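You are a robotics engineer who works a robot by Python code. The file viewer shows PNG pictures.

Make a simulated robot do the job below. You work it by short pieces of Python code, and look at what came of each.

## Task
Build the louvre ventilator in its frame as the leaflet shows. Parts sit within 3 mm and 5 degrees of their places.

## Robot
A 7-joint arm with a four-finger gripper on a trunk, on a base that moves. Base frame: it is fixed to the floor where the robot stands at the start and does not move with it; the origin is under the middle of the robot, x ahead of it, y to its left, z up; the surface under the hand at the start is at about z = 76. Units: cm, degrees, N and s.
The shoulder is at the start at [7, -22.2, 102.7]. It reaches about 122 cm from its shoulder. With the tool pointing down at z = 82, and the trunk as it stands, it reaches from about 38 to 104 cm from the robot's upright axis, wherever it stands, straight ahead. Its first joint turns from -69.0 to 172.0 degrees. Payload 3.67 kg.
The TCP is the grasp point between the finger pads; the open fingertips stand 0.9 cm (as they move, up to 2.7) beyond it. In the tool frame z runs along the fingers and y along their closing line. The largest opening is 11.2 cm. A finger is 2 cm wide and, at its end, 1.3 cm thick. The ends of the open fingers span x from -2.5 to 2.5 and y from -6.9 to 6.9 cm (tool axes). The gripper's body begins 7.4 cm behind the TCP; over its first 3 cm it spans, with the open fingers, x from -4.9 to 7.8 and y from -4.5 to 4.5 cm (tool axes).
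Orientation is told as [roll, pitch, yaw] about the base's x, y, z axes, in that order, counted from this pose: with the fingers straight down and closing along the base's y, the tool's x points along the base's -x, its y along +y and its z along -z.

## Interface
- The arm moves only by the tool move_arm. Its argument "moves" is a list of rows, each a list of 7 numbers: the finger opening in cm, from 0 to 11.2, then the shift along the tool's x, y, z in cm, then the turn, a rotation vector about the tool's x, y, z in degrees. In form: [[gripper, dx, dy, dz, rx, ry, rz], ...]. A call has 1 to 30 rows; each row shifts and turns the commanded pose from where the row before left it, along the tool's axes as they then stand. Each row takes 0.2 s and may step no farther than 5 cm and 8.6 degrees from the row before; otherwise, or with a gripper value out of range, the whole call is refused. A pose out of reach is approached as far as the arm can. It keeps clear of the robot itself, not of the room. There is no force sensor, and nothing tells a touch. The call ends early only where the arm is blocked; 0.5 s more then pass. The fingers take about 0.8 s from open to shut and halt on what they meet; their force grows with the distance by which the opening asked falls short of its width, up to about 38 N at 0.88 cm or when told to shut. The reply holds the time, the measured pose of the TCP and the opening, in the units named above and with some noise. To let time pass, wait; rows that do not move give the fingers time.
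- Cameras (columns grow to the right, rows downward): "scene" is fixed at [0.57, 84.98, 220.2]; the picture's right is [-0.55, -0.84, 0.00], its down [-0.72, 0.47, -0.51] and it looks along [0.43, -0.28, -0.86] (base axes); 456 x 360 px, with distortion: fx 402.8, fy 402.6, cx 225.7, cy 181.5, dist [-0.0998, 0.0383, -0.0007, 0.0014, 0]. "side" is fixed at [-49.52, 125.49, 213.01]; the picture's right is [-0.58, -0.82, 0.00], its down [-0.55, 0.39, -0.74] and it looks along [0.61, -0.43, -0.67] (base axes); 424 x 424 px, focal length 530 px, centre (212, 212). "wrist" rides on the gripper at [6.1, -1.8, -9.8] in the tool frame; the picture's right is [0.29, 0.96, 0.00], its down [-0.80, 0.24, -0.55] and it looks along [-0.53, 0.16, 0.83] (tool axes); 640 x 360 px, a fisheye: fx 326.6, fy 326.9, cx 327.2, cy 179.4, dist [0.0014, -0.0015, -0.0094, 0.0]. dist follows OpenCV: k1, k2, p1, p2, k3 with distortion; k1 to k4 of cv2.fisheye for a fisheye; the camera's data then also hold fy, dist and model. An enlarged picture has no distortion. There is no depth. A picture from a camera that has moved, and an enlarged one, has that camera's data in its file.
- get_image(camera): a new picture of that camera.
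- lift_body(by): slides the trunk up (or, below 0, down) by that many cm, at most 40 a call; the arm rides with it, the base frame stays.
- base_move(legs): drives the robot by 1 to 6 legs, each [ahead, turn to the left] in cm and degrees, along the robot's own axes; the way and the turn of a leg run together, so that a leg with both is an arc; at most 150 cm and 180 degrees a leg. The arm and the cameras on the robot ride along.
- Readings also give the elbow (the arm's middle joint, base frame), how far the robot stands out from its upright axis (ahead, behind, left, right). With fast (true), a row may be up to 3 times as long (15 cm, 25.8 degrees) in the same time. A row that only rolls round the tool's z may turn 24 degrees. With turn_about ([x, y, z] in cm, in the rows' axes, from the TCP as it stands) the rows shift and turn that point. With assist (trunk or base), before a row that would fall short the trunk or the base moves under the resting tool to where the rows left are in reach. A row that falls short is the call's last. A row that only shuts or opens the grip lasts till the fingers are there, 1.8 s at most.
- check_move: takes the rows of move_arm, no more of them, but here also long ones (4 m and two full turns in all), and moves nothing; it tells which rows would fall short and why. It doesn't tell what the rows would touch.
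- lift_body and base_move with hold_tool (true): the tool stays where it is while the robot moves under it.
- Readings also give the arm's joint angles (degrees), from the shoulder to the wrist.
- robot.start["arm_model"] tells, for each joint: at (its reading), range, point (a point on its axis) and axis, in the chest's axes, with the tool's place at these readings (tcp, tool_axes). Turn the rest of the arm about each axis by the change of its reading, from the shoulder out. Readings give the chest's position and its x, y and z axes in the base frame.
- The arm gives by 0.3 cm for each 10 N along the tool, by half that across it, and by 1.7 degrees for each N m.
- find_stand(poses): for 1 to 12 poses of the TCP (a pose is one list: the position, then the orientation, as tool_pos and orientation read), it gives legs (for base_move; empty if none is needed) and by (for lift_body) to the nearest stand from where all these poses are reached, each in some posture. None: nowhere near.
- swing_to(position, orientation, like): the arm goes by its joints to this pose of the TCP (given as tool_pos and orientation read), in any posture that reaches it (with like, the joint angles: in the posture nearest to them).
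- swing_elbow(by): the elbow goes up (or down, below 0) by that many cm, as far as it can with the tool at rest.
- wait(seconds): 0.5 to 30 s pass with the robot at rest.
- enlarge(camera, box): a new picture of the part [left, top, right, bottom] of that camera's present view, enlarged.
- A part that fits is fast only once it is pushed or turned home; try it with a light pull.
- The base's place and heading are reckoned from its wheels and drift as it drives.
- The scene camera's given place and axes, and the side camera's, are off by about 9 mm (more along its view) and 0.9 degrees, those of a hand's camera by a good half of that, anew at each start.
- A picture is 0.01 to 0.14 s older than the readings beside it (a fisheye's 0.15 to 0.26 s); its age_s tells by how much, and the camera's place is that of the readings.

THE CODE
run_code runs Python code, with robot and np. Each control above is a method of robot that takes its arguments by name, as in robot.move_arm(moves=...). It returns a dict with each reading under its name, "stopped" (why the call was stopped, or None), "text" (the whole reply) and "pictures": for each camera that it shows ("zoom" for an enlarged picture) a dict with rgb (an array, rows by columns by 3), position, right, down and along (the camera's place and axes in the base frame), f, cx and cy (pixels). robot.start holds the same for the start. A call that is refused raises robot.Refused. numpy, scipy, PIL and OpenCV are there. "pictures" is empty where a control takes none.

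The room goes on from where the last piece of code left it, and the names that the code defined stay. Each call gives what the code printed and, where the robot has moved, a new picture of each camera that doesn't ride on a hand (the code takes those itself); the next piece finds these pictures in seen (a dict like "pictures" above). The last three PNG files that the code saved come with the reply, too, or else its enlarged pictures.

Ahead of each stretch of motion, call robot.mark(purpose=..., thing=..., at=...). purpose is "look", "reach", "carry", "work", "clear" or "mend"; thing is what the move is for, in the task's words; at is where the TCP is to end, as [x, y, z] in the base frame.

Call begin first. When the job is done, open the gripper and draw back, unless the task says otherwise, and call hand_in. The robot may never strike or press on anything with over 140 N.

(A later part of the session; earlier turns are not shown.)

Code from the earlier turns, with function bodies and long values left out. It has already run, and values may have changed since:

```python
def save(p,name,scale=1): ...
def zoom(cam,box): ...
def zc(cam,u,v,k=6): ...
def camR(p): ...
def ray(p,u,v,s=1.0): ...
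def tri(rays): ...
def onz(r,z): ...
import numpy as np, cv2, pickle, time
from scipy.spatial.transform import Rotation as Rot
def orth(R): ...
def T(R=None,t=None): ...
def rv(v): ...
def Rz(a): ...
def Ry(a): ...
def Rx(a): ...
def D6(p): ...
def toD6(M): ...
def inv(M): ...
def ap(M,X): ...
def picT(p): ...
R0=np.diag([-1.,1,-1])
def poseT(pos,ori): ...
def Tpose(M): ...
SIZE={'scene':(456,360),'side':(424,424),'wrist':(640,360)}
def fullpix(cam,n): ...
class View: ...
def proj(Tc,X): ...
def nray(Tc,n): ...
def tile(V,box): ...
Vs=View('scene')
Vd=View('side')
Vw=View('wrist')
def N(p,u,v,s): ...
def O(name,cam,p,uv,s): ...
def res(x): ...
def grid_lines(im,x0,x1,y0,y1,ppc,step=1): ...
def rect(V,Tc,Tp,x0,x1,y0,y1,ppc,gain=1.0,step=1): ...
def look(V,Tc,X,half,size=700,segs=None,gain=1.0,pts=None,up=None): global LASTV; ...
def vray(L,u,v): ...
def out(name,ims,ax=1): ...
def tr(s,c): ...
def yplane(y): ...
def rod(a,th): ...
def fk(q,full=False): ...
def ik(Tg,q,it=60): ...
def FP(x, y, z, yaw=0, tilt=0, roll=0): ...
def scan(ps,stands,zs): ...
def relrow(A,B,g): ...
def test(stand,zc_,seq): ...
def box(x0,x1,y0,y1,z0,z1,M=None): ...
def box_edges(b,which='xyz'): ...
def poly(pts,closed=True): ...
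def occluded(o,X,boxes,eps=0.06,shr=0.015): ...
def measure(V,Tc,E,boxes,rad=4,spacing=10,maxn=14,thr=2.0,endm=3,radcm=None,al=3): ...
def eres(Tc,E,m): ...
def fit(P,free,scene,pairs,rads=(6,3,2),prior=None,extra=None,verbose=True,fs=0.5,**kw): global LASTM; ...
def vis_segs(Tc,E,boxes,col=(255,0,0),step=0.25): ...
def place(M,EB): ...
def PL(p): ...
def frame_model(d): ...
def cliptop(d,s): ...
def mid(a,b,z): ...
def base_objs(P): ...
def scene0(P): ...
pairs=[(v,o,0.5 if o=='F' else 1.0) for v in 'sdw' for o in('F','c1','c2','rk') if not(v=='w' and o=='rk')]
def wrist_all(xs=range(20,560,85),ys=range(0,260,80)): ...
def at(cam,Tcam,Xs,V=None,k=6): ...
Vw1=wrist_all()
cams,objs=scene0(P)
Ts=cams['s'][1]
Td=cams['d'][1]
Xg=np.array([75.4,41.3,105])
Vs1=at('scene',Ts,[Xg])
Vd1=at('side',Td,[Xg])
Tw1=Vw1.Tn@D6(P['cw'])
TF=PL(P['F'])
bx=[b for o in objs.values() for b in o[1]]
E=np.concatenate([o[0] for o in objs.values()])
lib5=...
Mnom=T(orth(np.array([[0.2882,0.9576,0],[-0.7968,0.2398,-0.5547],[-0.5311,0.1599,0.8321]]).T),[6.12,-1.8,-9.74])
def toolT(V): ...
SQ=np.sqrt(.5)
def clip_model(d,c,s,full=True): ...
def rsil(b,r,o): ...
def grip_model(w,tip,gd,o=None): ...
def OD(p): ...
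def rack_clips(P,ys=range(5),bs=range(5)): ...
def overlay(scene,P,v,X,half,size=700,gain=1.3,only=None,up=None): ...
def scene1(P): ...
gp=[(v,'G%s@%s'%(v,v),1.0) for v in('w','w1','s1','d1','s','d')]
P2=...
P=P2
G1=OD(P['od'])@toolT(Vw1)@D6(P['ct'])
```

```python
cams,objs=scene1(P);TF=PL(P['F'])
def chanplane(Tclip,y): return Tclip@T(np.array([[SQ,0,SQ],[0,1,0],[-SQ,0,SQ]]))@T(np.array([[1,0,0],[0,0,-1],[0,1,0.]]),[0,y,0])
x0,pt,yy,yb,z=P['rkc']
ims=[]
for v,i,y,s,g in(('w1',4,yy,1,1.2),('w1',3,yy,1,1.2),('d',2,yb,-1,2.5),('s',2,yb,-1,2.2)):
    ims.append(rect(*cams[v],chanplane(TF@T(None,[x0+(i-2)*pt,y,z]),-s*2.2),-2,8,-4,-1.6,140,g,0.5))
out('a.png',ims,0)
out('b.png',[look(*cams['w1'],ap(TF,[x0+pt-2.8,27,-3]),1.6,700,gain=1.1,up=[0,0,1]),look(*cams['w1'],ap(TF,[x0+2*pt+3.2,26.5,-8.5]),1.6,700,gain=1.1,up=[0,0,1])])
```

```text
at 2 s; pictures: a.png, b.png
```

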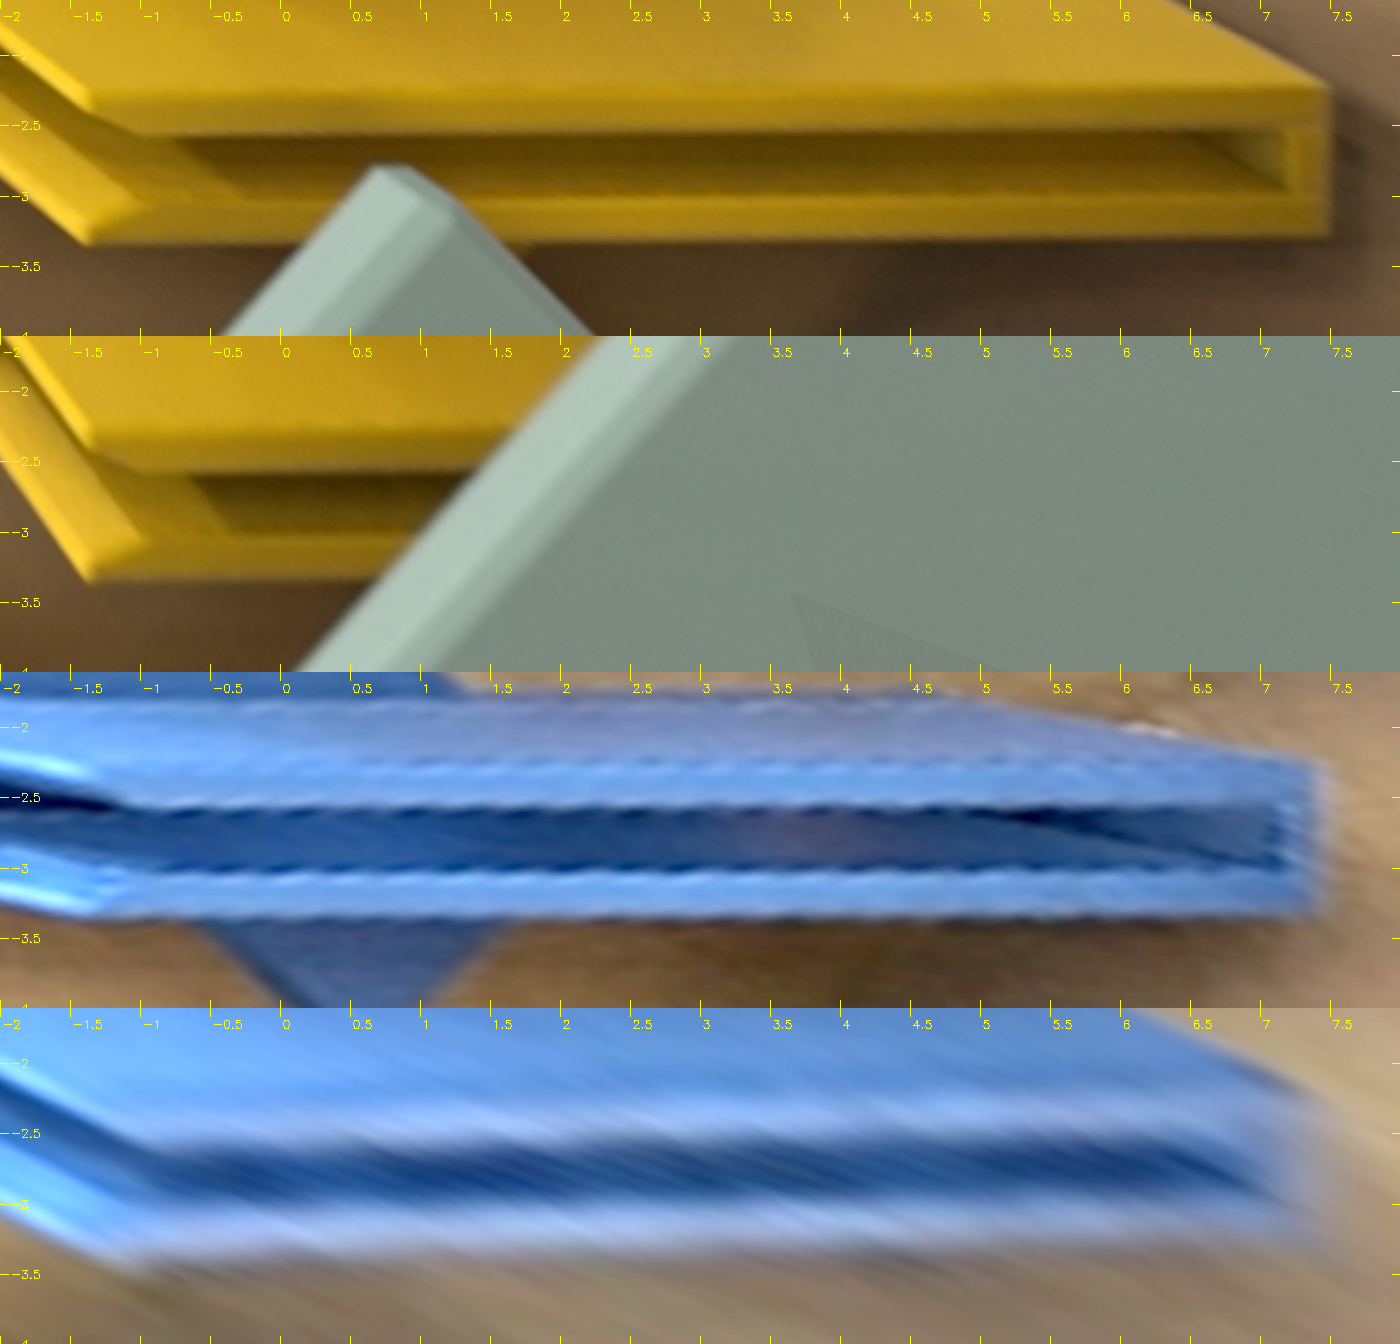

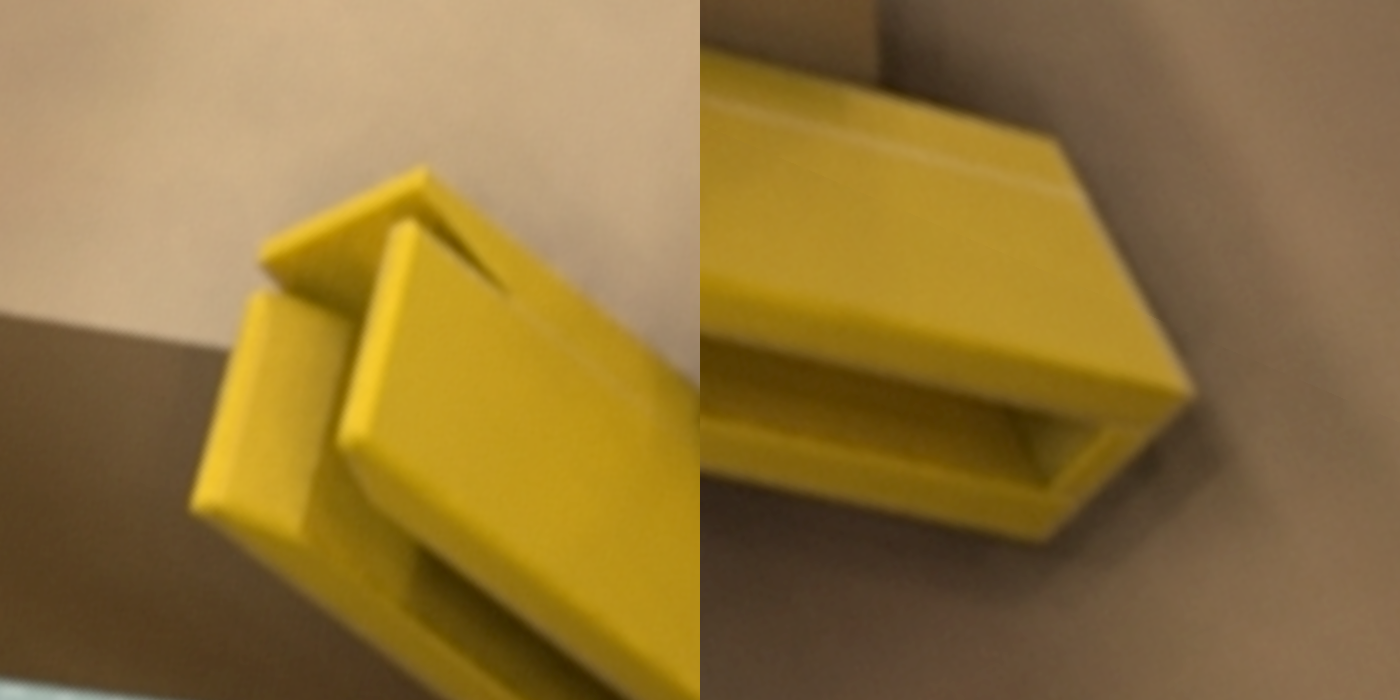

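```python
lib5=lib5.replace("box(a*xc-1.05,a*xc+1.05,-.95,.95,-1,np.linalg.norm(d)+.3","box(a*xc-1.0,a*xc+1.0,-.8,.8,-1,np.linalg.norm(d)")
lib5+=r'''
def chanT(c): return T(Ry(c[8]))@T(None,[0,0,c[1]])
def clip_model(d,c,s,full=True):
    hx,hy,nx,py0,py1,px=d; H,n0,s0,s1,g,t,yo,fl,sl,wb=c
    E=cliptop(d,s)
    for a in(-1,1):
        for x,y in[(hx,hy),(hx,-hy),(px,-py0),(px,-py1)]: E.append(np.array([(a*x,s*y,0),(a*x,s*y,-H)]))
    E+=[np.array([(-px,-s*py1,-H),(px,-s*py1,-H)])]
    B=[box(-hx,hx,-hy,hy,-H,0),box(-nx,nx,-s*hy,-s*py0,-H,0),box(-px,px,-s*py0,-s*py1,-H,0)]
    M=chanT(c);y0=-s*py0;y1=-s*yo;yb=-s*wb;Ec=[]
    for a in(-1,1):
        o=a*(g+t);i=a*g
        Ec+=[[(s0+.1,y1,o),(s1,y1,o)],[(s0+fl,y1,i),(s1-t,y1,i)],[(s1,y1,o),(s1,y0,o)],[(s0+.1,y0,o),(s1,y0,o)]]
        B.append(box(s0+.15,s1,y0,y1,i,o,M));B.append(box(s0,s1,y0,y1,o-a*.12,o,M))
    Ec+=[[(s1,y1,-g-t),(s1,y1,g+t)],[(s1-t,y1,-g),(s1-t,y1,g)]]
    B+=[box(s0,s1,y0,yb,-g-t,g+t,M),box(s1-t,s1,y0,y1,-g,g,M)]
    if full: E+=[ap(M,e) for e in Ec]
    return E,B
'''
open('lib5.py','w').write(lib5); exec(lib5)
P['cc']=np.array([5.6,-2.79,-1.4,7.5,.235,.3,2.2,.45,45,.95])
cp=[(v,o,0.7) for v in('s','d') for o in('Y0','B0','Y2','B2','Y4','B4')]+[('w1',o,1.0) for o in('Y4','Y3','Y2','B3')]
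P=fit(P,dict(cd_=.05,cc=[.2,.2,0,.2,.05,.05,.2,0,1,0],rkc=.2),scene1,cp,rads=(4,3,2))
allp=pairs+cp+gp+[('w1','F',.7),('w1','rk',1)]
zero6=np.zeros(6)
P=fit(P,dict(cs=[.5,.5,.8,.5,.5,.5],cd=[.5,.5,.8,.5,.5,.5],cw=[.5,.5,.5,.5,.5,.5],ct=[.02,.02,.02,.05,.05,.05],od=[1,1,1],F=2,fd=.1,capd=.2,c1=1,c2=1,rk=.3,rkc=.2,cd_=.05,cc=[.2,.2,0,.2,.05,.05,.2,0,1,0],gd=[.1,.1,0,0,0],w=.05),scene1,allp,rads=(3,2,2),prior=dict(cs=zero6,cd=zero6,cw=zero6,ct=zero6,od=np.zeros(3),w=11.2))
```

```text
s/Y0:22:0.27 s/B0:44:0.24 s/Y2:18:0.30 s/B2:36:0.21 s/Y4:17:0.14 s/B4:32:0.14 d/Y0:24:0.20 d/B0:54:0.16 d/Y2:24:0.19 d/B2:52:0.22 d/Y4:25:0.19 d/B4:49:0.33 w1/Y4:96:0.41 w1/Y3:61:0.41 w1/Y2:67:0.55 w1/B3:58:0.35
   cd_ [0.699 0.263 0.305 0.638 0.849 1.182] +- [0.004 0.006 0.007 0.007 0.007 0.003]
   cc [ 5.656 -2.818 -1.4    7.488  0.233  0.301  2.187  0.45  44.54   0.95 ] +- [0.025 0.006 0.019 0.004 0.005 0.007 0.057]
   rkc [ 0.009  7.785 28.271 31.59  -1.747] +- [0.002 0.002 0.006 0.006 0.004]
s/F:203:0.06 s/c1:34:0.09 s/c2:32:0.18 s/rk:26:0.13 d/F:206:0.07 d/c1:34:0.08 d/c2:25:0.05 d/rk:25:0.05 w/F:126:0.13 w/c1:25:0.13 w/c2:20:0.15 s/Y0:22:0.31 s/B0:42:0.20 s/Y2:17:0.22 s/B2:36:0.18 s/Y4:16:0.15 s/B4:32:0.15 d/Y0:24:0.14 d/B0:52:0.10 d/Y2:24:0.18 d/B2:52:0.17 d/Y4:25:0.21 d/B4:51:0.20 w1/Y4:96:0.23 w1/Y3:62:0.40 w1/Y2:68:0.43 w1/B3:58:0.29 w/Gw:77:0.25 w1/Gw1:78:0.19 s1/Gs1:6:0.61 d1/Gd1:14:0.25 s/Gs:8:0.47 d/Gd:13:0.41 w1/F:220:0.13 w1/rk:25:0.12
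   cs [ 0.295 -0.508 -1.678 -0.191 -0.455 -0.477] +- [0.152 0.092 0.174 0.025 0.043 0.047]
   cd [-0.223  0.478  0.508  0.094 -0.47   0.414] +- [0.187 0.084 0.222 0.016 0.044 0.037]
   cw [ 0.332  0.339  0.658 -0.043  0.445  0.114] +- [0.022 0.025 0.036 0.016 0.035 0.042]
   ct [ 0.001 -0.001 -0.003 -0.008 -0.049  0.009] +- [0.02  0.02  0.02  0.034 0.037 0.046]
   od [ 0.05  -0.039 -0.504] +- [0.049 0.058 0.017]
   F [63.843 28.927 86.082 12.444] +- [0.048 0.05  0.041 0.052]
   fd [18.787 14.985 16.997  6.2    0.744  0.344  0.314  0.898  0.533  1.296] +- [0.018 0.017 0.019 0.007 0.002 0.003 0.005 0.003 0.002 0.004]
   capd [37.563  3.826  0.966] +- [0.046 0.009 0.05 ]
   c1 [ 81.484 -10.305  14.224] +- [0.031 0.025 0.07 ]
   c2 [ 77.057 -25.257  12.484] +- [0.034 0.034 0.082]
   rk [-18.493  18.504  27.781  32.189  -4.113] +- [0.024 0.021 0.03  0.035 0.012]
   rkc [ 0.008  7.8   28.324 31.646 -1.757] +- [0.004 0.008 0.03  0.033 0.007]
   cd_ [0.699 0.264 0.305 0.642 0.853 1.182] +- [0.004 0.005 0.007 0.007 0.007 0.003]
   cc [ 5.67  -2.821 -1.4    7.501  0.233  0.306  2.192  0.45  44.621  0.95 ] +- [0.025 0.006 0.021 0.004 0.005 0.008 0.059]
   gd [1.494 0.956 0.35  3.9   0.1  ] +- [0.005 0.018]
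   w 11.247580507439805 +- [0.035]
at 2 s; pictures: none, as the robot has not moved
```

```python
lib6=r'''
from scipy.spatial.transform import Slerp
def FP(x,y,z,yaw=0,tilt=0,roll=0): return TF@T(Ry(-tilt)@Rx(roll)@Rz(yaw)@R0,[x,y,z])
def inF(M):
    M=inv(TF)@M; return np.r_[M[:3,3],Rot.from_matrix(M[:3,:3]@R0.T).as_euler('zxy',degrees=True)]
def interp(A,B,t):
    return T(A[:3,:3]@rv(t*toD6(inv(A)@B)[3:]),A[:3,3]+t*(B[:3,3]-A[:3,3]))
def seglen(A,B):
    d=toD6(inv(A)@B); return max(np.linalg.norm(d[:3]),np.linalg.norm(d[3:])/1.85,1e-6)
def plan(A,wps,g0,acc=1.4):
    """wps: dicts T, g (opening on arrival), v (cm per row on the leg), r (corner radius) -> poses and openings, one per row"""
    Ts=[A]+[w['T'] for w in wps];L=[seglen(a,b) for a,b in zip(Ts,Ts[1:])];gs=[g0]
    for w in wps: gs.append(w.get('g',gs[-1]))
    rr=[0]+[min(w.get('r',2.5),L[i]*(.95 if i==0 else .5),L[i+1]*(.95 if i==len(L)-2 else .5)) for i,w in enumerate(wps[:-1])]+[0]
    D=[];
    for i,w in enumerate(wps):
        v=w.get('v',4.4);a,b=rr[i]/L[i],1-rr[i+1]/L[i]
        gg=lambda i,t:gs[i]+(gs[i+1]-gs[i])*t
        for t in np.linspace(a,b,max(2,int((b-a)*L[i]/.1))): D.append((interp(Ts[i],Ts[i+1],t),gg(i,t),v))
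        if rr[i+1]>0:
            c=rr[i+1]/L[i+1];p=interp(Ts[i],Ts[i+1],b);q=interp(Ts[i+1],Ts[i+2],c);v2=min(v,wps[i+1].get('v',4.4),1.2+rr[i+1]*.7)
            for t in np.linspace(0,1,max(4,int(rr[i+1]*20)))[1:-1]:
                D.append((interp(interp(p,Ts[i+1],t),interp(Ts[i+1],q,t),t),gg(i,b)+(gg(i+1,c)-gg(i,b))*t,v2))
    ds=np.array([seglen(a[0],b[0]) for a,b in zip(D,D[1:])]);v=np.array([d[2] for d in D],float);v[0]=v[-1]=0.05
    for i in range(1,len(v)): v[i]=min(v[i],np.sqrt(v[i-1]**2+2*acc*ds[i-1]))
    for i in range(len(v)-2,-1,-1): v[i]=min(v[i],np.sqrt(v[i+1]**2+2*acc*ds[i]))
    tt=np.r_[0,np.cumsum(2*ds/(v[1:]+v[:-1]))];n=max(1,int(np.ceil(tt[-1]-.15)));res=[]
    for k in range(1,n+1):
        u=np.interp(tt[-1]*k/n,tt,np.arange(len(D)));i=min(int(u),len(D)-2)
        res.append((interp(D[i][0],D[i+1][0],u-i),D[i][1]+(D[i+1][1]-D[i][1])*(u-i)))
    res[-1]=(Ts[-1],gs[-1]);return res
def rows_of(A,pl):
    rows=[]
    for B,g in pl: rows.append([float(np.clip(g,0,11.2))]+toD6(inv(A)@B).tolist());A=B
    return rows
def meas(r): return ODO@poseT(r['tool_pos'],r['orientation'])
def report(r):
    print('t',r['t'],'stop',r['stopped'],'F',inF(meas(r)),'cmd',inF(CMD),'g',r['gripper_width'],'q',np.round(r['joint angles']).astype(int),'chest',r['chest position'][2])
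def send(rows,chk=True):
    global CMD,GR,LAST
    for i in range(0,len(rows),30):
        part=rows[i:i+30]
        r=robot.move_arm(moves=part);LAST=r
        for w in part: CMD=CMD@D6(np.array(w[1:]))
        GR=part[-1][0]
        if r['stopped'] or 'short' in r['text']:
            print(r['text']);CMD=meas(r);report(r);raise RuntimeError('stopped')
    report(r);return r
def check(wps):
    A=CMD;rows=[]
    for w in wps: rows.append([3.]+toD6(inv(A)@w['T']).tolist());A=w['T']
    return robot.check_move(moves=rows)['text']
def go(wps,pre=[],post=[],chk=True,acc=1.4):
    if chk:
        c=check(wps)
        if 'every row' not in c: raise RuntimeError(c)
    g0=pre[-1] if pre else GR
    rows=[[float(g),0,0,0,0,0,0] for g in pre]+rows_of(CMD,plan(CMD,wps,g0,acc))+[[float(g),0,0,0,0,0,0] for g in post]
    return send(rows)
def W_(Tm,**k): return dict(T=Tm,**k)
def mark(purpose,thing,Tm): robot.mark(purpose=purpose,thing=thing,at=[round(float(v),1) for v in (inv(ODO)@Tm)[:3,3]])
def up(M,d): return T(None,[0,0,d])@M
'''
open('lib6.py','w').write(lib6); exec(lib6)
TF=PL(P['F']);ODO=OD(P['od']);CMD=ODO@toolT(Vw1);GR=11.2
pickle.dump(P,open('P.pkl','wb'))
print(inF(CMD))
x0,pt,yy,yb,zr=P['rkc']
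H=FP(x0-2*pt+1.3,yy-.3,zr+1.5+2.7)
wps=[W_(up(H,4),g=2.4,r=3.5),W_(H,v=2)]
pl=plan(CMD,wps,GR)
for B,g in pl: print(inF(B),round(g,2))
mark('reach','first yellow clip',H)
r=go(wps)
w=robot.get_image(camera='wrist')['pictures']['wrist']; save(w,'a.png',2)
print(inF(ODO@picT(w)@inv(Mnom)))
```

```text
[14.07  8.89 15.8  21.43  0.    0.02]
[13.54  9.25 15.62 21.02  0.    0.02] 11.03
[12.01 10.28 15.11 19.87  0.    0.02] 10.56
[ 9.48 11.99 14.28 17.96  0.    0.02] 9.77
[ 6.2  14.2  13.2  15.48  0.    0.01] 8.76
[ 2.89 16.44 12.11 12.98  0.    0.01] 7.73
[-0.43 18.67 11.01 10.47  0.    0.01] 6.7
[-3.75 20.91  9.92  7.96  0.    0.01] 5.67
[-7.07 23.15  8.82  5.46  0.    0.  ] 4.64
[-9.92 25.08  7.88  3.3   0.    0.  ] 3.75
[-11.79  26.34   7.26   1.89   0.     0.  ] 3.22
[-13.16  27.26   6.36   0.86   0.     0.  ] 2.95
[-14.04  27.85   4.82   0.19   0.     0.  ] 2.66
[-14.29  28.02   3.11   0.     0.     0.  ] 2.42
[-14.29  28.02   2.44   0.     0.     0.  ] 2.4
t 5.7 stop None F [-14.11  27.79   2.54  -0.15   0.3   -0.1 ] cmd [-14.29  28.02   2.44   0.     0.    -0.  ] g 2.39 q [141 -15  32  92 -13 -49  64] chest 102.81
[-14.14  27.78   2.28  -0.12   0.31   0.  ]
at 6 s; pictures: scene, side, a.png
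```

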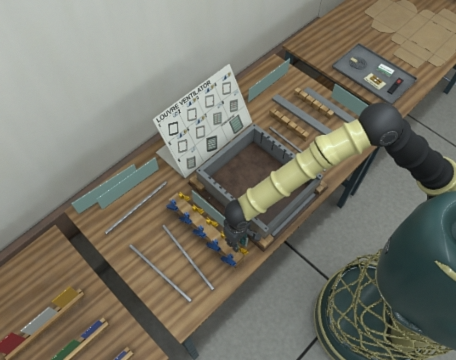

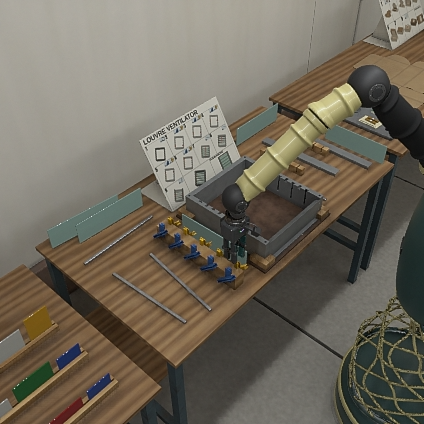

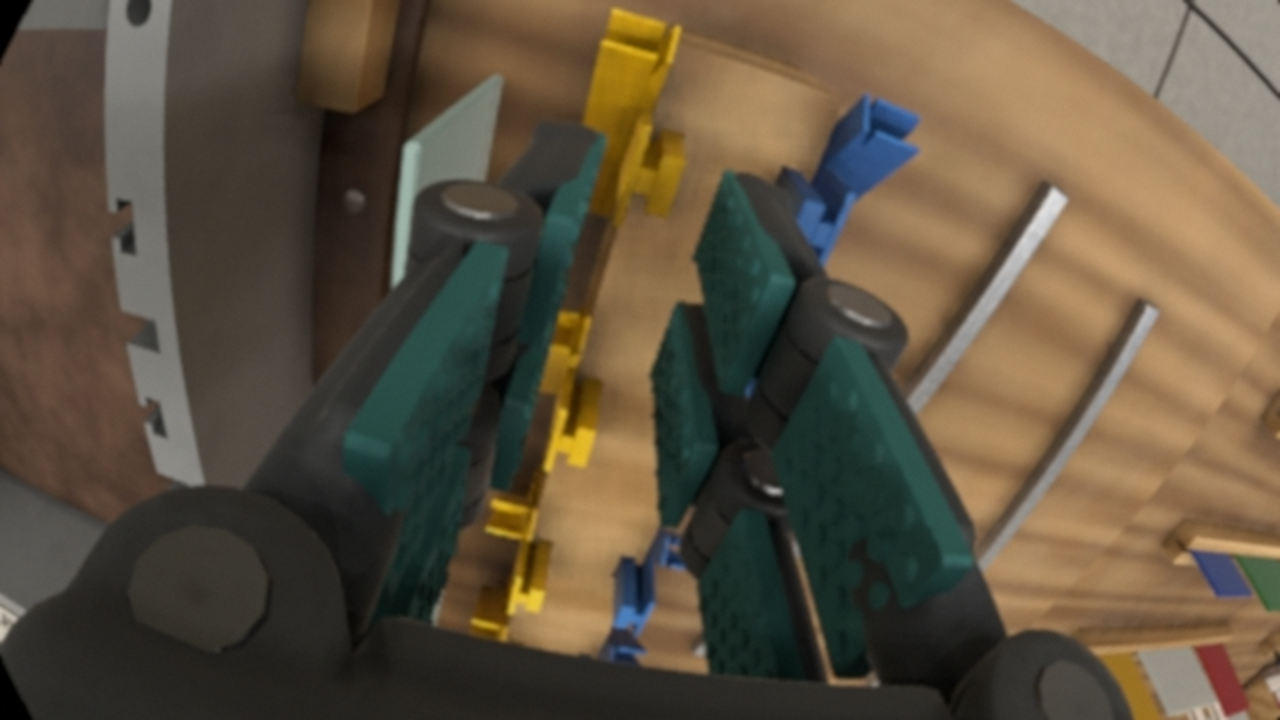

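```python
Vw2=wrist_all(ys=[0,80,160])
Ts=Vs.Tn@D6(P['cs']);Td=Vd.Tn@D6(P['cd'])
Vs2=at('scene',Ts,[CMD[:3,3]]);Vd2=at('side',Td,[CMD[:3,3]])
MC=inv(D6(P['ct']))@Mnom@D6(P['cw'])   # true camera in the tool frame
print(MC)
def scene2(P):
    G=ODO@toolT(Vw2)@D6(P['e'])
    cams={'w':(Vw2,G@MC),'s':(Vs2,Ts),'d':(Vd2,Td)}
    o=base_objs(P);o.update(rack_clips(P))
    o['E']=place(PL(P['F'])@T(Rz(2.1),[-.9,23.2,0]),([],[box(-14.6,14.6,-.3,.3,-9.9,-1.0)]))
    for v in cams: o['G'+v+'@'+v]=place(G@D6(P['eg']),grip_model(P['w2'],P['tip2'],P['gd'],ap(inv(G),cams[v][1][:3,3])))
    return cams,o
P.update(e=np.zeros(6),eg=np.zeros(6),w2=2.4,tip2=2.65)
Q=fit(P,dict(e=[.3,.3,.3,.3,.3,.3]),scene2,[('w',o) for o in('F','rk','Y0','Y1','B0','Y2')],rads=(20,8,4,2))
Q=fit(Q,dict(w2=.2,tip2=.3,eg=[.1,.1,0,0,0,0]),scene2,[(v,'G%s@%s'%(v,v)) for v in 'wsd'],rads=(20,8,4))
G=ODO@toolT(Vw2)@D6(Q['e']);print(inF(G))
out('a.png',overlay(scene2,Q,'w',ap(G,[1.5,0,3]),4.5,1200))
out('b.png',[overlay(scene2,Q,v,ap(G,[0,0,1]),7,700,gain=1.6) for v in 'sd'])
```

```text
[[ 0.29 -0.8  -0.53  5.59]
 [ 0.96  0.24  0.17 -1.29]
 [-0.01 -0.55  0.83 -9.38]
 [ 0.    0.    0.    1.  ]]
w/F:112:0.22 w/rk:18:0.18 w/Y0:91:0.58 w/Y1:74:0.68 w/B0:54:0.48 w/Y2:16:1.91
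   e [ 0.167  0.146 -0.197  0.143  0.001 -0.043] +- [0.001 0.001 0.002 0.011 0.011 0.005]
w/Gw:86:0.50 s/Gs:3:2.39 d/Gd:12:0.37
   w2 2.4058473943592174 +- [0.003]
   tip2 2.994440696398357 +- [0.016]
   eg [-0.009  0.005  0.     0.     0.     0.   ] +- [0.007 0.002]
[-14.31  27.93   2.48  -0.08   0.17   0.  ]
at 6 s; pictures: a.png, b.png
```

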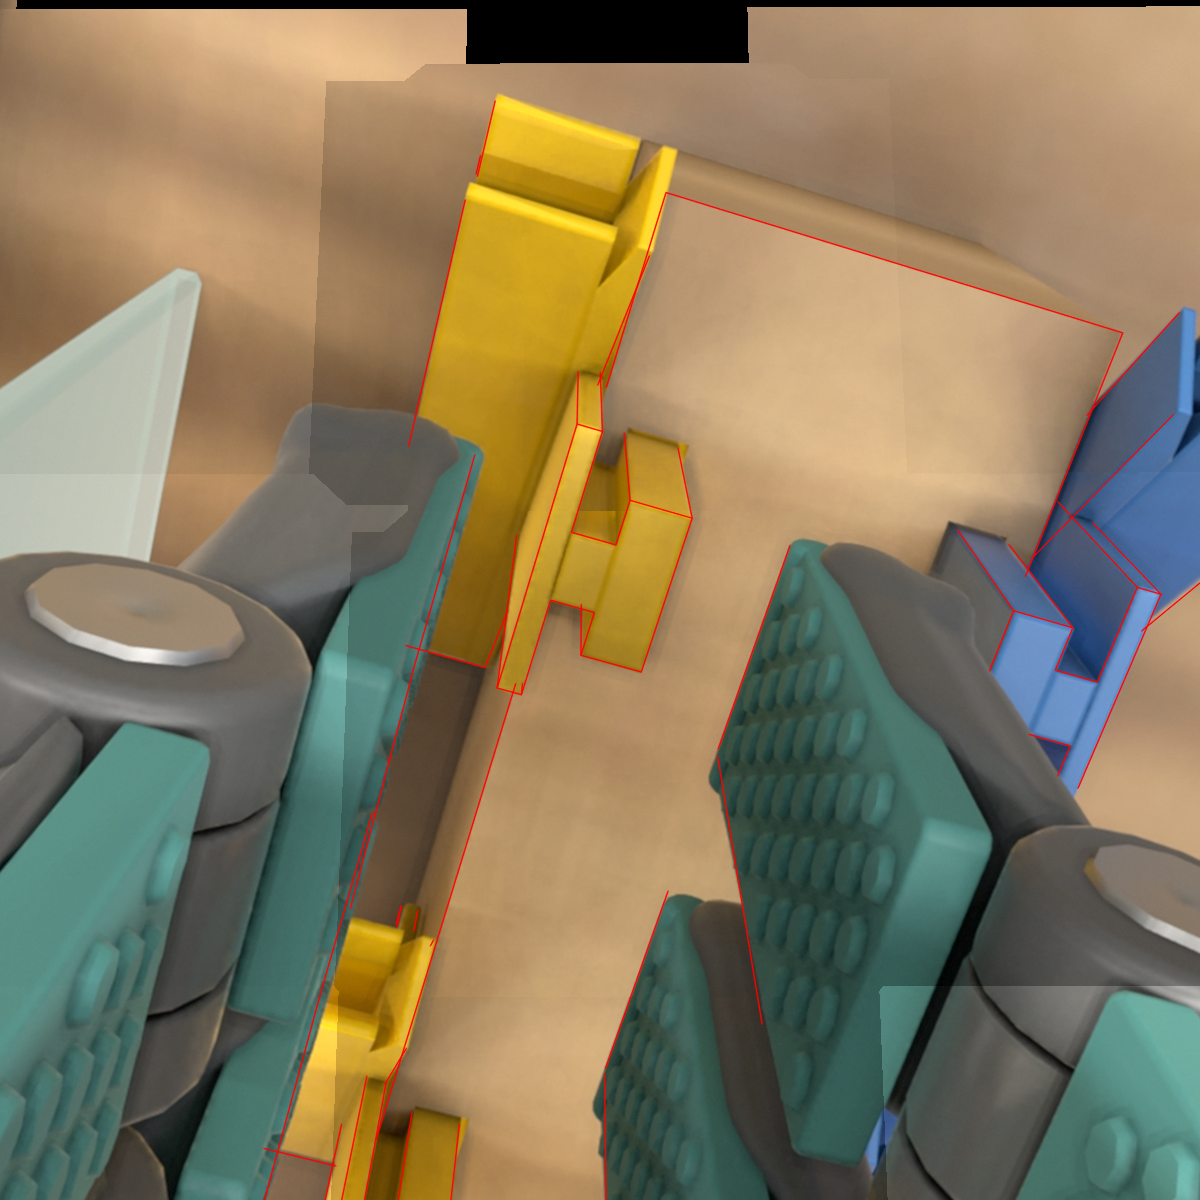

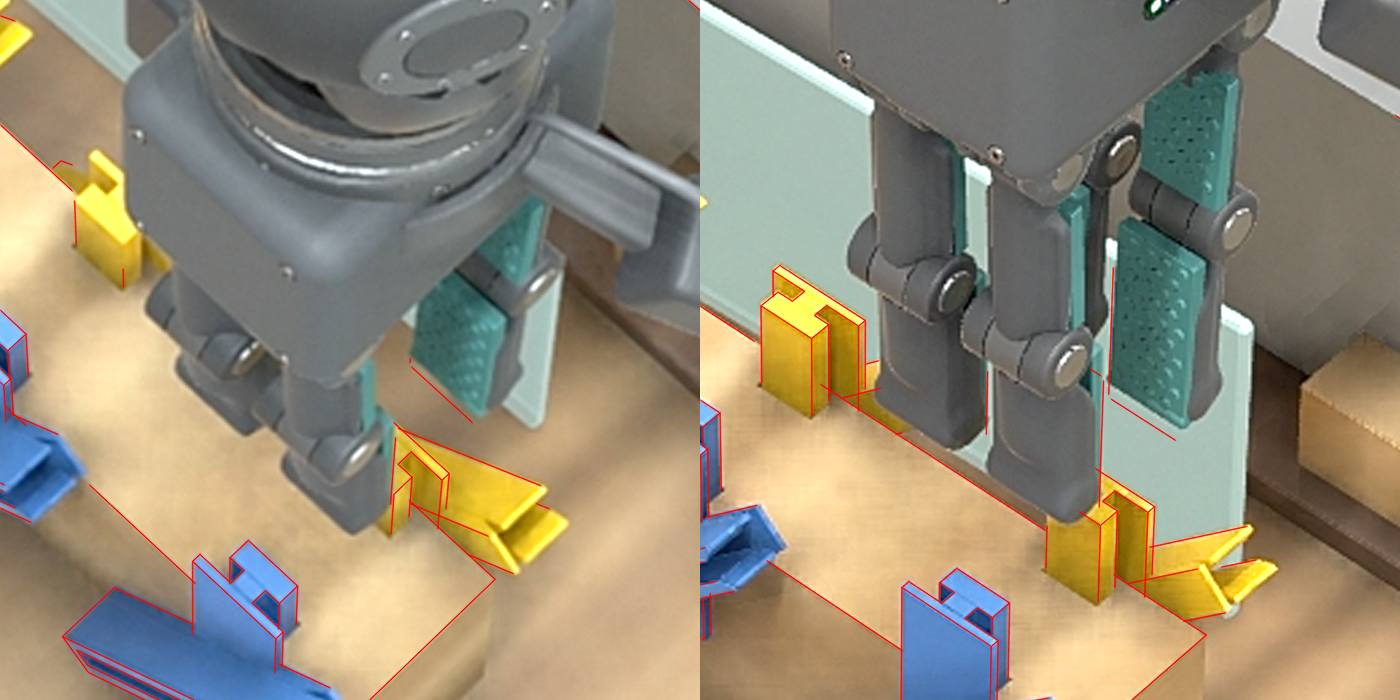

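```python
Q.update(w2=2.55,tip2=2.65,eg=np.zeros(6))
Q=fit(Q,dict(w2=.2,tip2=.3,eg=[.1,.1,0,0,0,0]),scene2,[('w','Gw@w',3),('s','Gs@s',.5),('d','Gd@d',.5)],rads=(6,4,3),spacing=5)
out('a.png',[overlay(scene2,Q,v,ap(G,[0,0,1]),4.5,700,gain=1.6) for v in 'sd'])
out('b.png',overlay(scene2,Q,'w',ap(G,[1.,0,3]),3.5,900))
```

```text
w/Gw:45:1.38 s/Gs:7:0.28 d/Gd:24:0.39
   w2 2.5593415785689713 +- [0.007]
   tip2 2.6688253751518154 +- [0.02]
   eg [0.025 0.015 0.    0.    0.    0.   ] +- [0.008 0.003]
at 6 s; pictures: a.png, b.png
```

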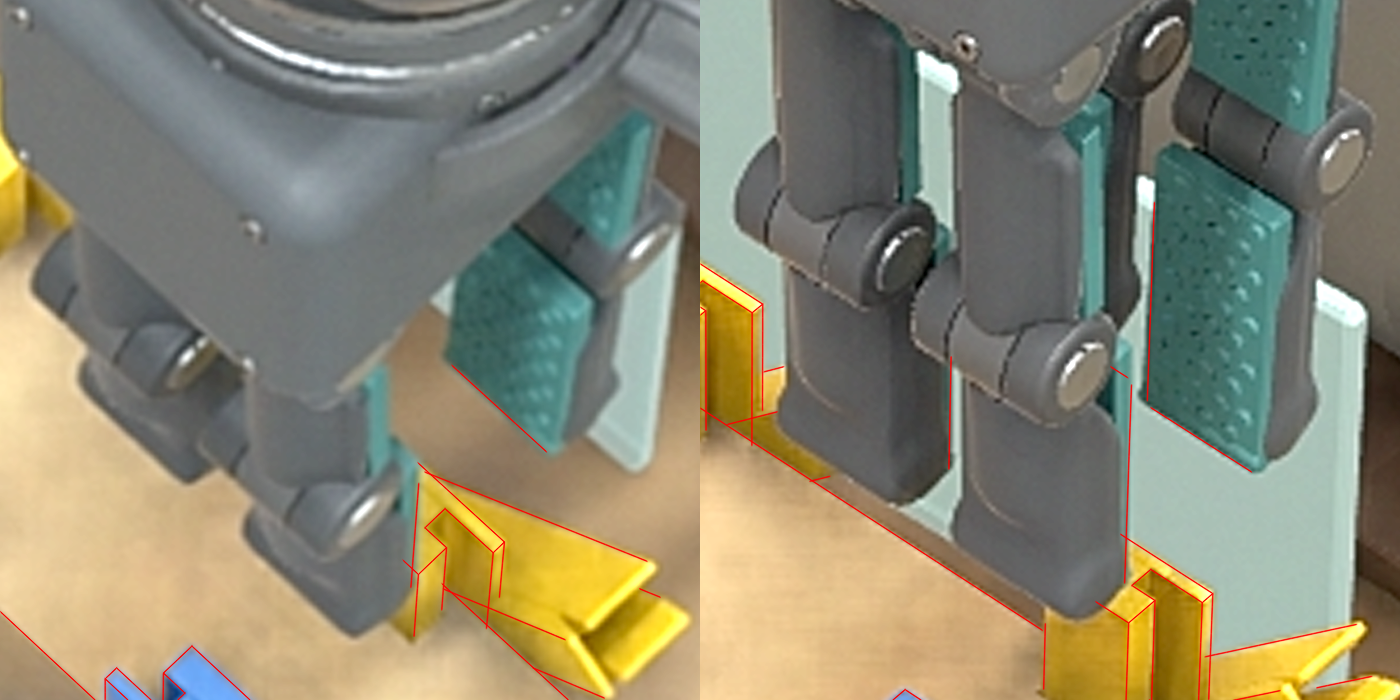

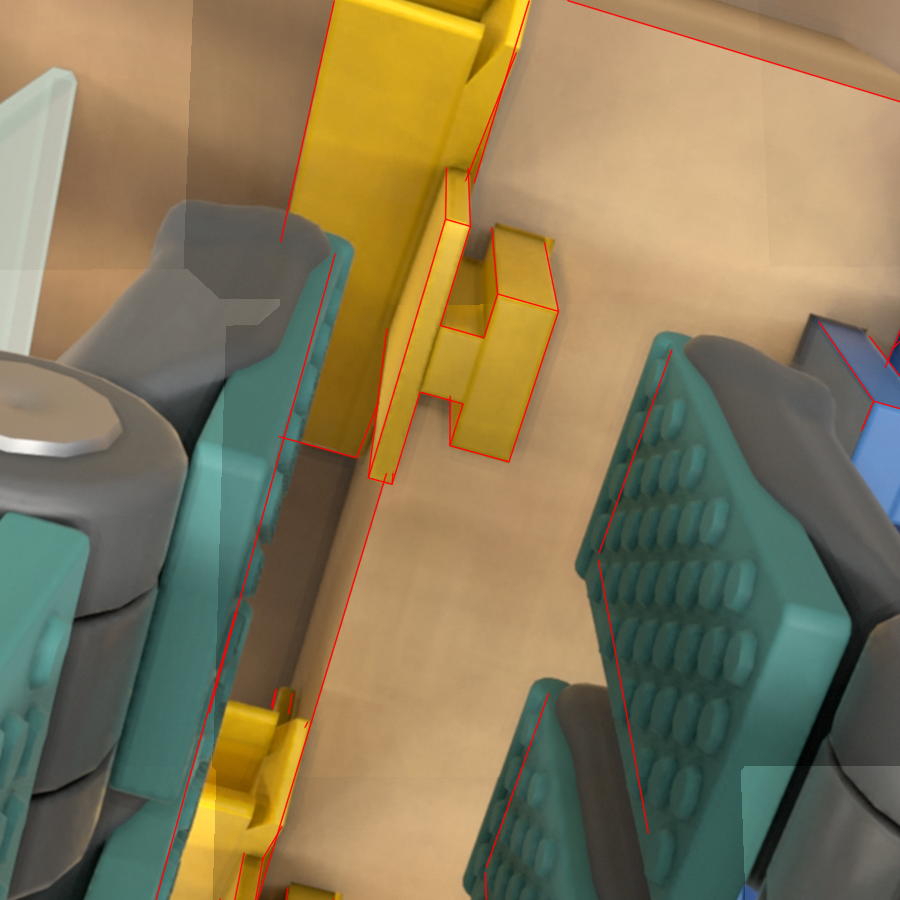

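```python
def corr(G,Tdes): return CMD@inv(G)@Tdes
Gd=FP(x0-2*pt+1.3,yy-.3,zr-1.4+2.7)
mark('reach','first yellow clip',Gd)
r=go([W_(corr(G,Gd),v=1.6,g=2.0)],post=[0])
BOXC=[[235,0,340,105],[290,0,395,105],[260,60,365,165]]
def wtiles(boxes):
    V=View('wrist')
    for b in boxes: tile(V,b)
    return V
Vw3=wtiles(BOXC+[[20,0,125,105],[20,80,125,185],[360,20,465,125],[240,150,345,255]])
def scene3(P):
    G=CMD@D6(P['e'])
    cams={'w':(Vw3,G@MC)}
    o=base_objs(P);o.update(rack_clips(P,ys=range(1,5)))
    o['held']=place(G@D6(P['h0'])@D6(P['h']),clip_model(P['cd_'],P['cc'],1))
    o['G']=place(G,grip_model(1.0,2.7,P['gd']))
    return cams,o
Tclip=TF@T(None,[x0-2*pt,yy,zr])
P.update(e=np.zeros(6),h=np.zeros(6),h0=toD6(inv(Gd)@Tclip))
Q=fit(P,dict(e=[.3,.3,.3,.3,.3,.3]),scene3,[('w',o) for o in('F','rk','Y1','B0')],rads=(25,10,4,2))
Q=fit(Q,dict(h=[.1,.1,.1,1,1,1]),scene3,[('w','held')],rads=(12,6,3))
G=CMD@D6(Q['e']);print(inF(G),inF(Gd),toD6(inv(Tclip)@G@D6(Q['h0'])@D6(Q['h'])))
out('a.png',[overlay(scene3,Q,'w',ap(G,[2.5,0,3]),3.5,800),look(Vw3,G@MC,ap(G,[2.5,0,3]),3.5,800,gain=1.3)])
```

```text
t 7.3 stop None F [-14.33  27.99  -0.39  -0.05  -0.3   -0.3 ] cmd [-14.27  28.11  -0.49   0.08  -0.17  -0.  ] g 1.12 q [139 -15  32  92 -15 -47  66] chest 102.82
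w/F:80:0.19 w/rk:15:0.15 w/Y1:11:1.04 w/B0:22:0.42
   e [ 0.115 -0.046 -0.031 -0.178 -0.33   0.092] +- [0.002 0.003 0.004 0.027 0.022 0.01 ]
w/held:81:0.44
   h [ 0.04  -0.015  0.107  0.571  0.551  0.107] +- [0.004 0.001 0.009 0.052 0.135 0.049]
[-14.39  28.06  -0.46  -0.01   0.01  -0.33] [-14.29  28.02  -0.46   0.     0.     0.  ] [-0.05  0.03  0.1   0.58  0.22  0.09]
at 7 s; pictures: scene, side, a.png
```

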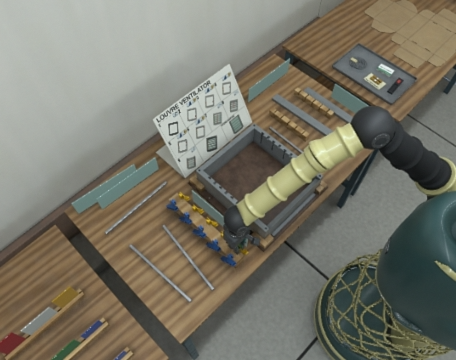

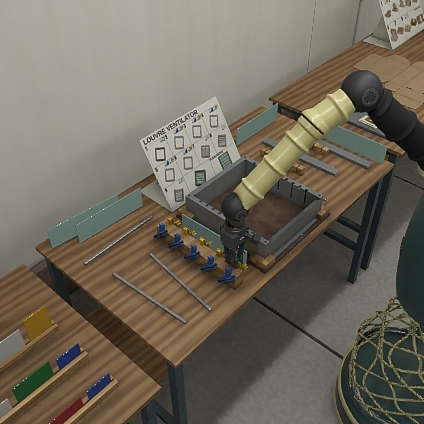

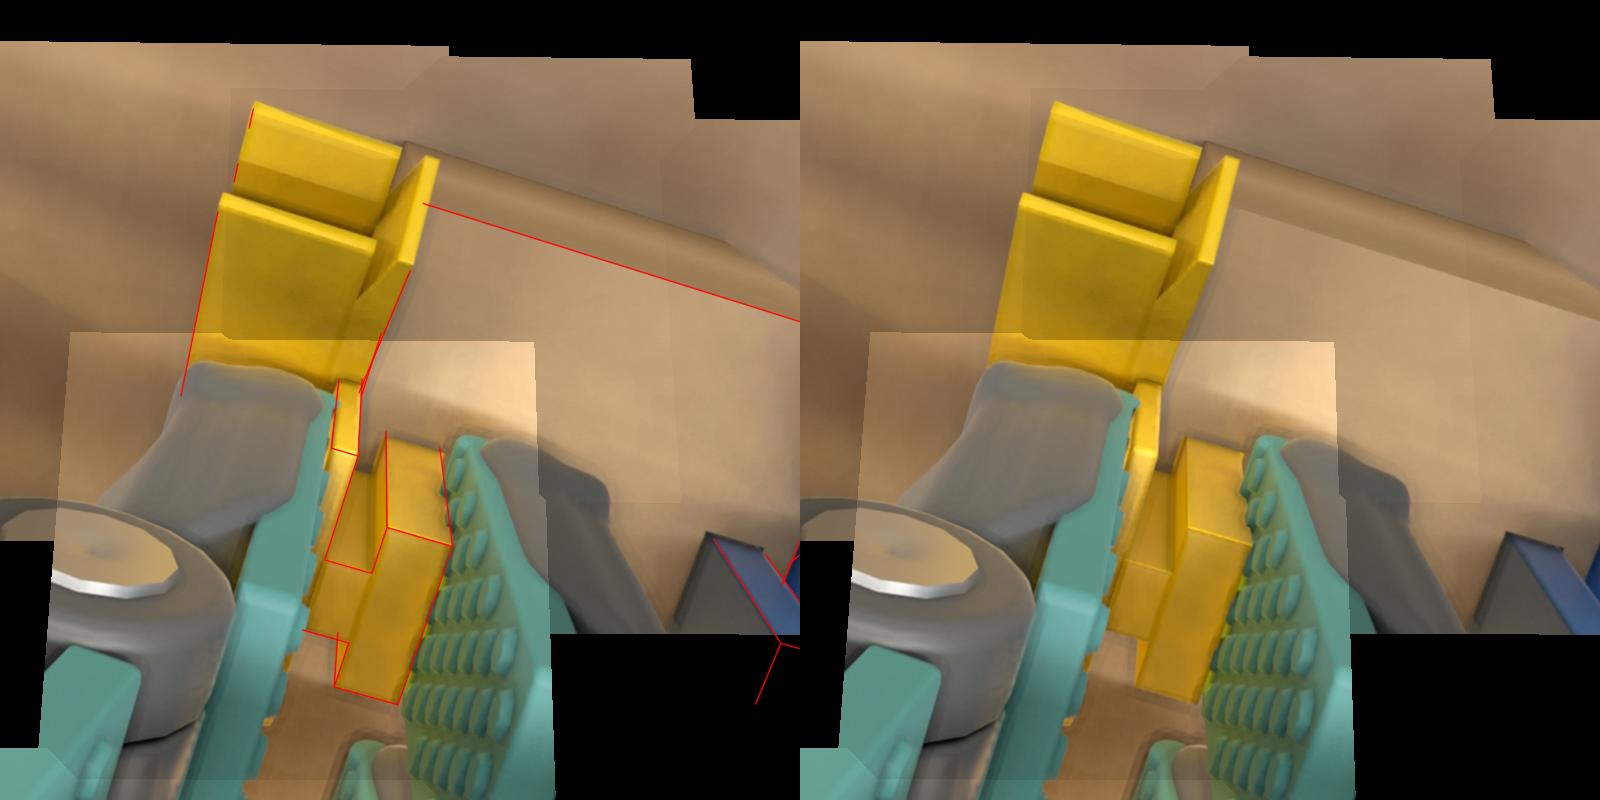

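```python
YS=15.59;HC=5.67
Hc=inv(Gd)@Tclip   # clip in tool frame
def clipT(i,s,zb,dy=0): return TF@T(None,[(i-2)*6.2,s*(YS-dy),zb+HC])
Th=clipT(0,1,.5,.3)@inv(Hc);print(inF(Th))
mark('carry','first yellow clip',Th)
zt=10.7
A=CMD.copy()
r=go([W_(up(A,3.8),v=1.6,r=.2),W_(up(A,zt-inF(A)[2]),r=2.2),W_(up(Th,zt-inF(Th)[2]),r=1.5),W_(Th,v=1.6)])
w=robot.get_image(camera='wrist')['pictures']['wrist']; save(w,'b.png',1.5)
Vw4=wtiles(BOXC+[[360,20,465,125],[240,150,345,255],[220,230,325,335],[150,0,255,105]])
def scene4(P):
    G=CMD@D6(P['e'])
    cams={'w':(Vw4,G@MC)}
    o=base_objs(P);o.update(rack_clips(P,ys=range(1,5)))
    o['held']=place(G@Hc@D6(P['h']),clip_model(P['cd_'],P['cc'],1))
    o['G']=place(G,grip_model(1.0,2.7,P['gd']))
    return cams,o
P.update(e=np.zeros(6),h=np.zeros(6))
Q=fit(P,dict(e=[.3,.3,.3,.3,.3,.3]),scene4,[('w',o) for o in('F',)],rads=(25,10,4,2))
Q=fit(Q,dict(h=[.1,.1,.1,1,1,1]),scene4,[('w','held')],rads=(12,6,3))
G=CMD@D6(Q['e']);print(inF(G),inF(Th))
out('a.png',[overlay(scene4,Q,'w',ap(G,[2.,0,4]),3.5,800),look(Vw4,G@MC,ap(G,[2.,0,4]),3.5,800,gain=1.3)])
```

```text
[-11.1   14.99   7.47  -0.     0.     0.  ]
t 10.8 stop None F [-11.16  14.99   7.6   -0.05  -0.1    0.  ] cmd [-11.1   14.99   7.47  -0.     0.     0.  ] g 1.12 q [148  -3  30 103 -18 -49  60] chest 102.76
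w/F:84:0.21
   e [-0.021  0.016 -0.077  0.05  -0.051  0.036] +- [0.003 0.031 0.012 0.231 0.042 0.01 ]
w/held:97:0.68
   h [ 0.024 -0.027  0.134  0.781  0.019 -0.17 ] +- [0.004 0.002 0.009 0.049 0.112 0.058]
[-11.08  15.01   7.55  -0.04  -0.05  -0.05] [-11.1   14.99   7.47  -0.     0.     0.  ]
at 11 s; pictures: scene, side, b.png, a.png
```

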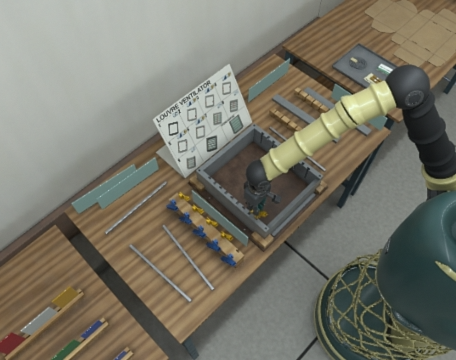

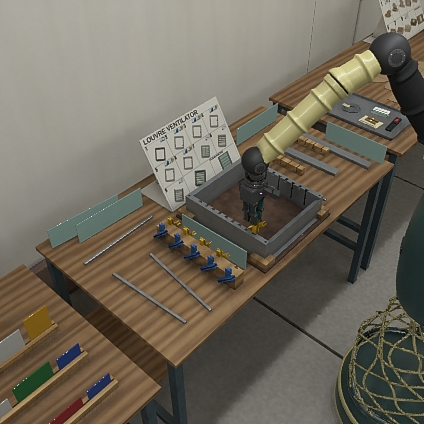

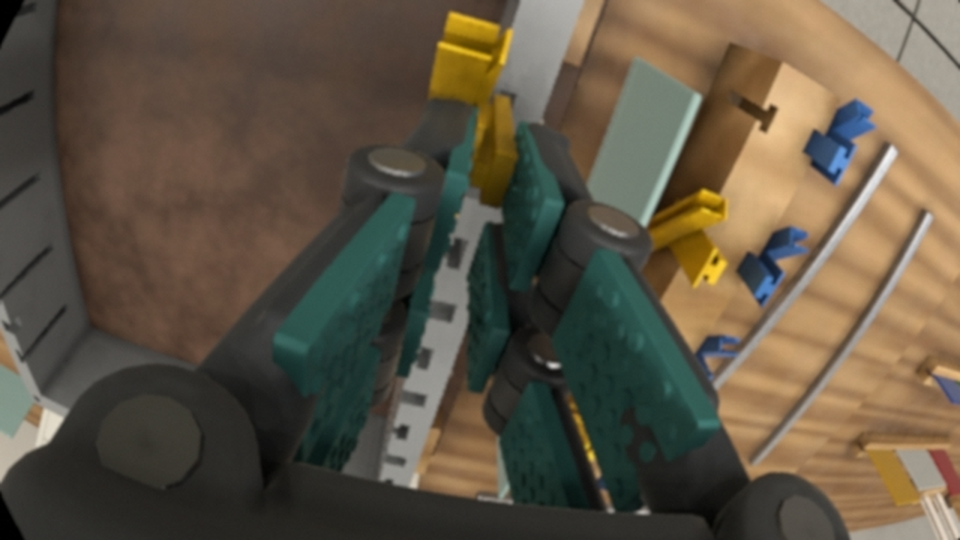

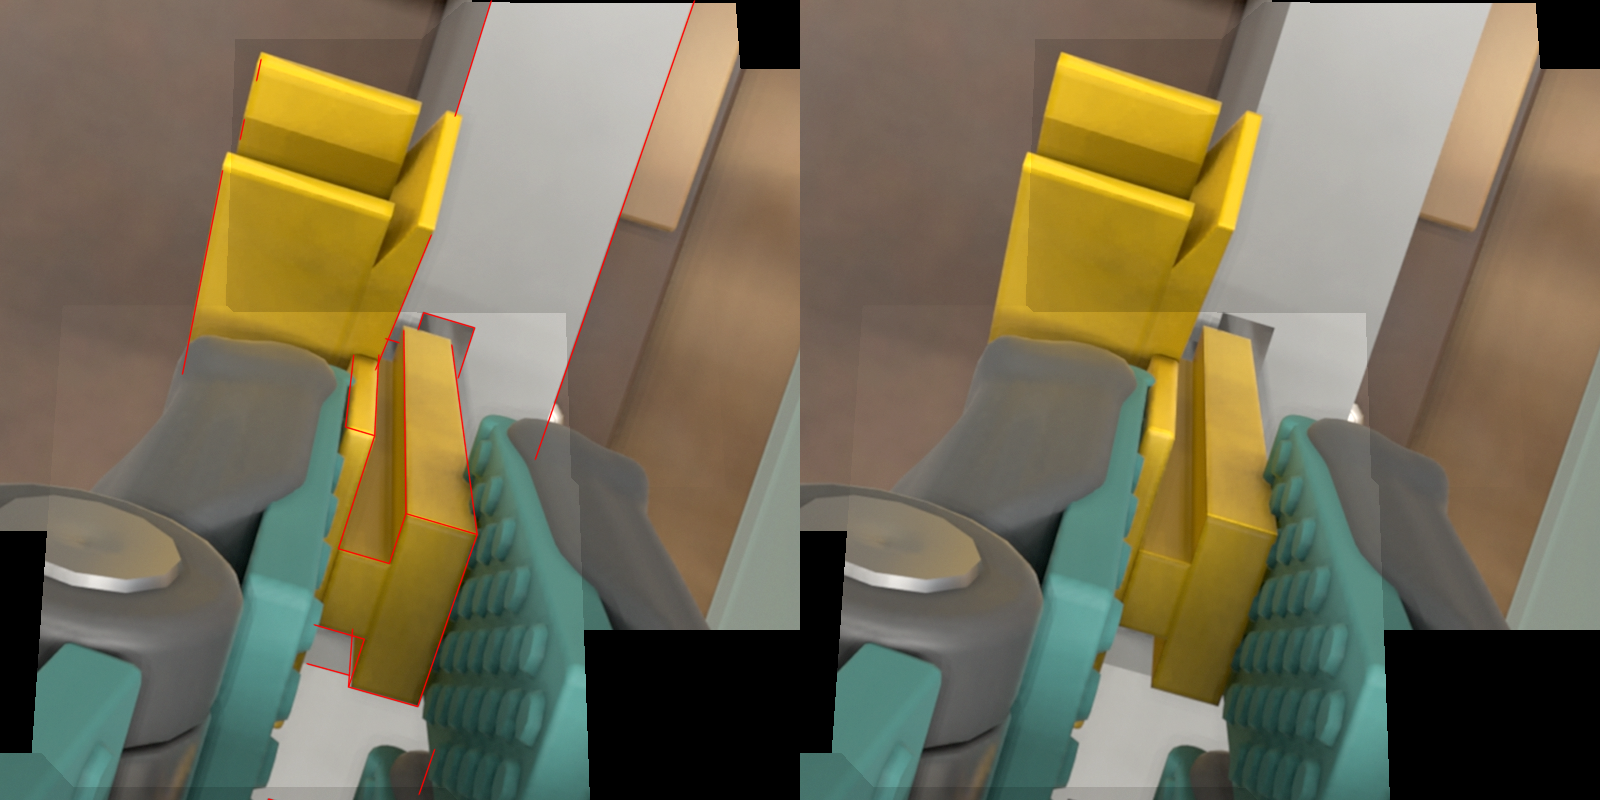

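```python
for b in [[0,0,105,105],[0,90,105,195],[0,180,105,285],[430,0,535,105],[430,90,535,195]]: tile(Vw4,b)
Xc=ap(TF,[-12.4,15.3,3])
Vs4=at('scene',Ts,[Xc]);Vd4=at('side',Td,[Xc])
def scene4(P):
    G=CMD@D6(P['e'])
    cams={'w':(Vw4,G@MC),'s':(Vs4,Ts),'d':(Vd4,Td)}
    o=base_objs(P);o.update(rack_clips(P,ys=range(1,5)))
    o['E']=place(PL(P['F'])@T(Rz(2.1),[-.9,23.2,0]),([],[box(-14.6,14.6,-.3,.3,-9.9,-1.0)]))
    o['held']=place(G@Hc@D6(P['h']),clip_model(P['cd_'],P['cc'],1))
    o['G']=place(G,grip_model(1.0,2.7,P['gd']))
    return cams,o
Q=fit(Q,dict(e=[.3,.3,.3,.3,.3,.3]),scene4,[('w',o) for o in('F','rk','Y1','B0')],rads=(6,3,2))
Q=fit(Q,dict(h=[.1,.1,.1,1,1,1]),scene4,[('w','held',1),('s','held'),('d','held')],rads=(4,3,2),spacing=6)
G=CMD@D6(Q['e']);print(inF(G),inF(Th)); print(toD6(inv(clipT(0,1,.5,.3))@G@Hc@D6(Q['h'])))
out('a.png',[np.hstack([overlay(scene4,Q,v,Xc,4.5,700) for v in 'sd']),np.hstack([look(*scene4(Q)[0][v],Xc,4.5,700,gain=1.3) for v in 'sd'])],0)
```

```text
w/F:114:0.17 w/rk:15:0.10 w/Y1:104:0.38 w/B0:13:0.41
   e [-0.026  0.018 -0.084  0.071 -0.008  0.035] +- [0.002 0.001 0.002 0.005 0.014 0.005]
w/held:105:0.95 s/held:28:0.63 d/held:68:0.33
   h [ 0.054 -0.021  0.06   0.586  0.812 -0.255] +- [0.003 0.002 0.008 0.04  0.059 0.085]
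[-11.07  15.01   7.55  -0.04  -0.07  -0.01] [-11.1   14.99   7.47  -0.     0.     0.  ]
[ 0.08 -0.    0.14  0.51  0.8  -0.29]
at 11 s; pictures: a.png
```

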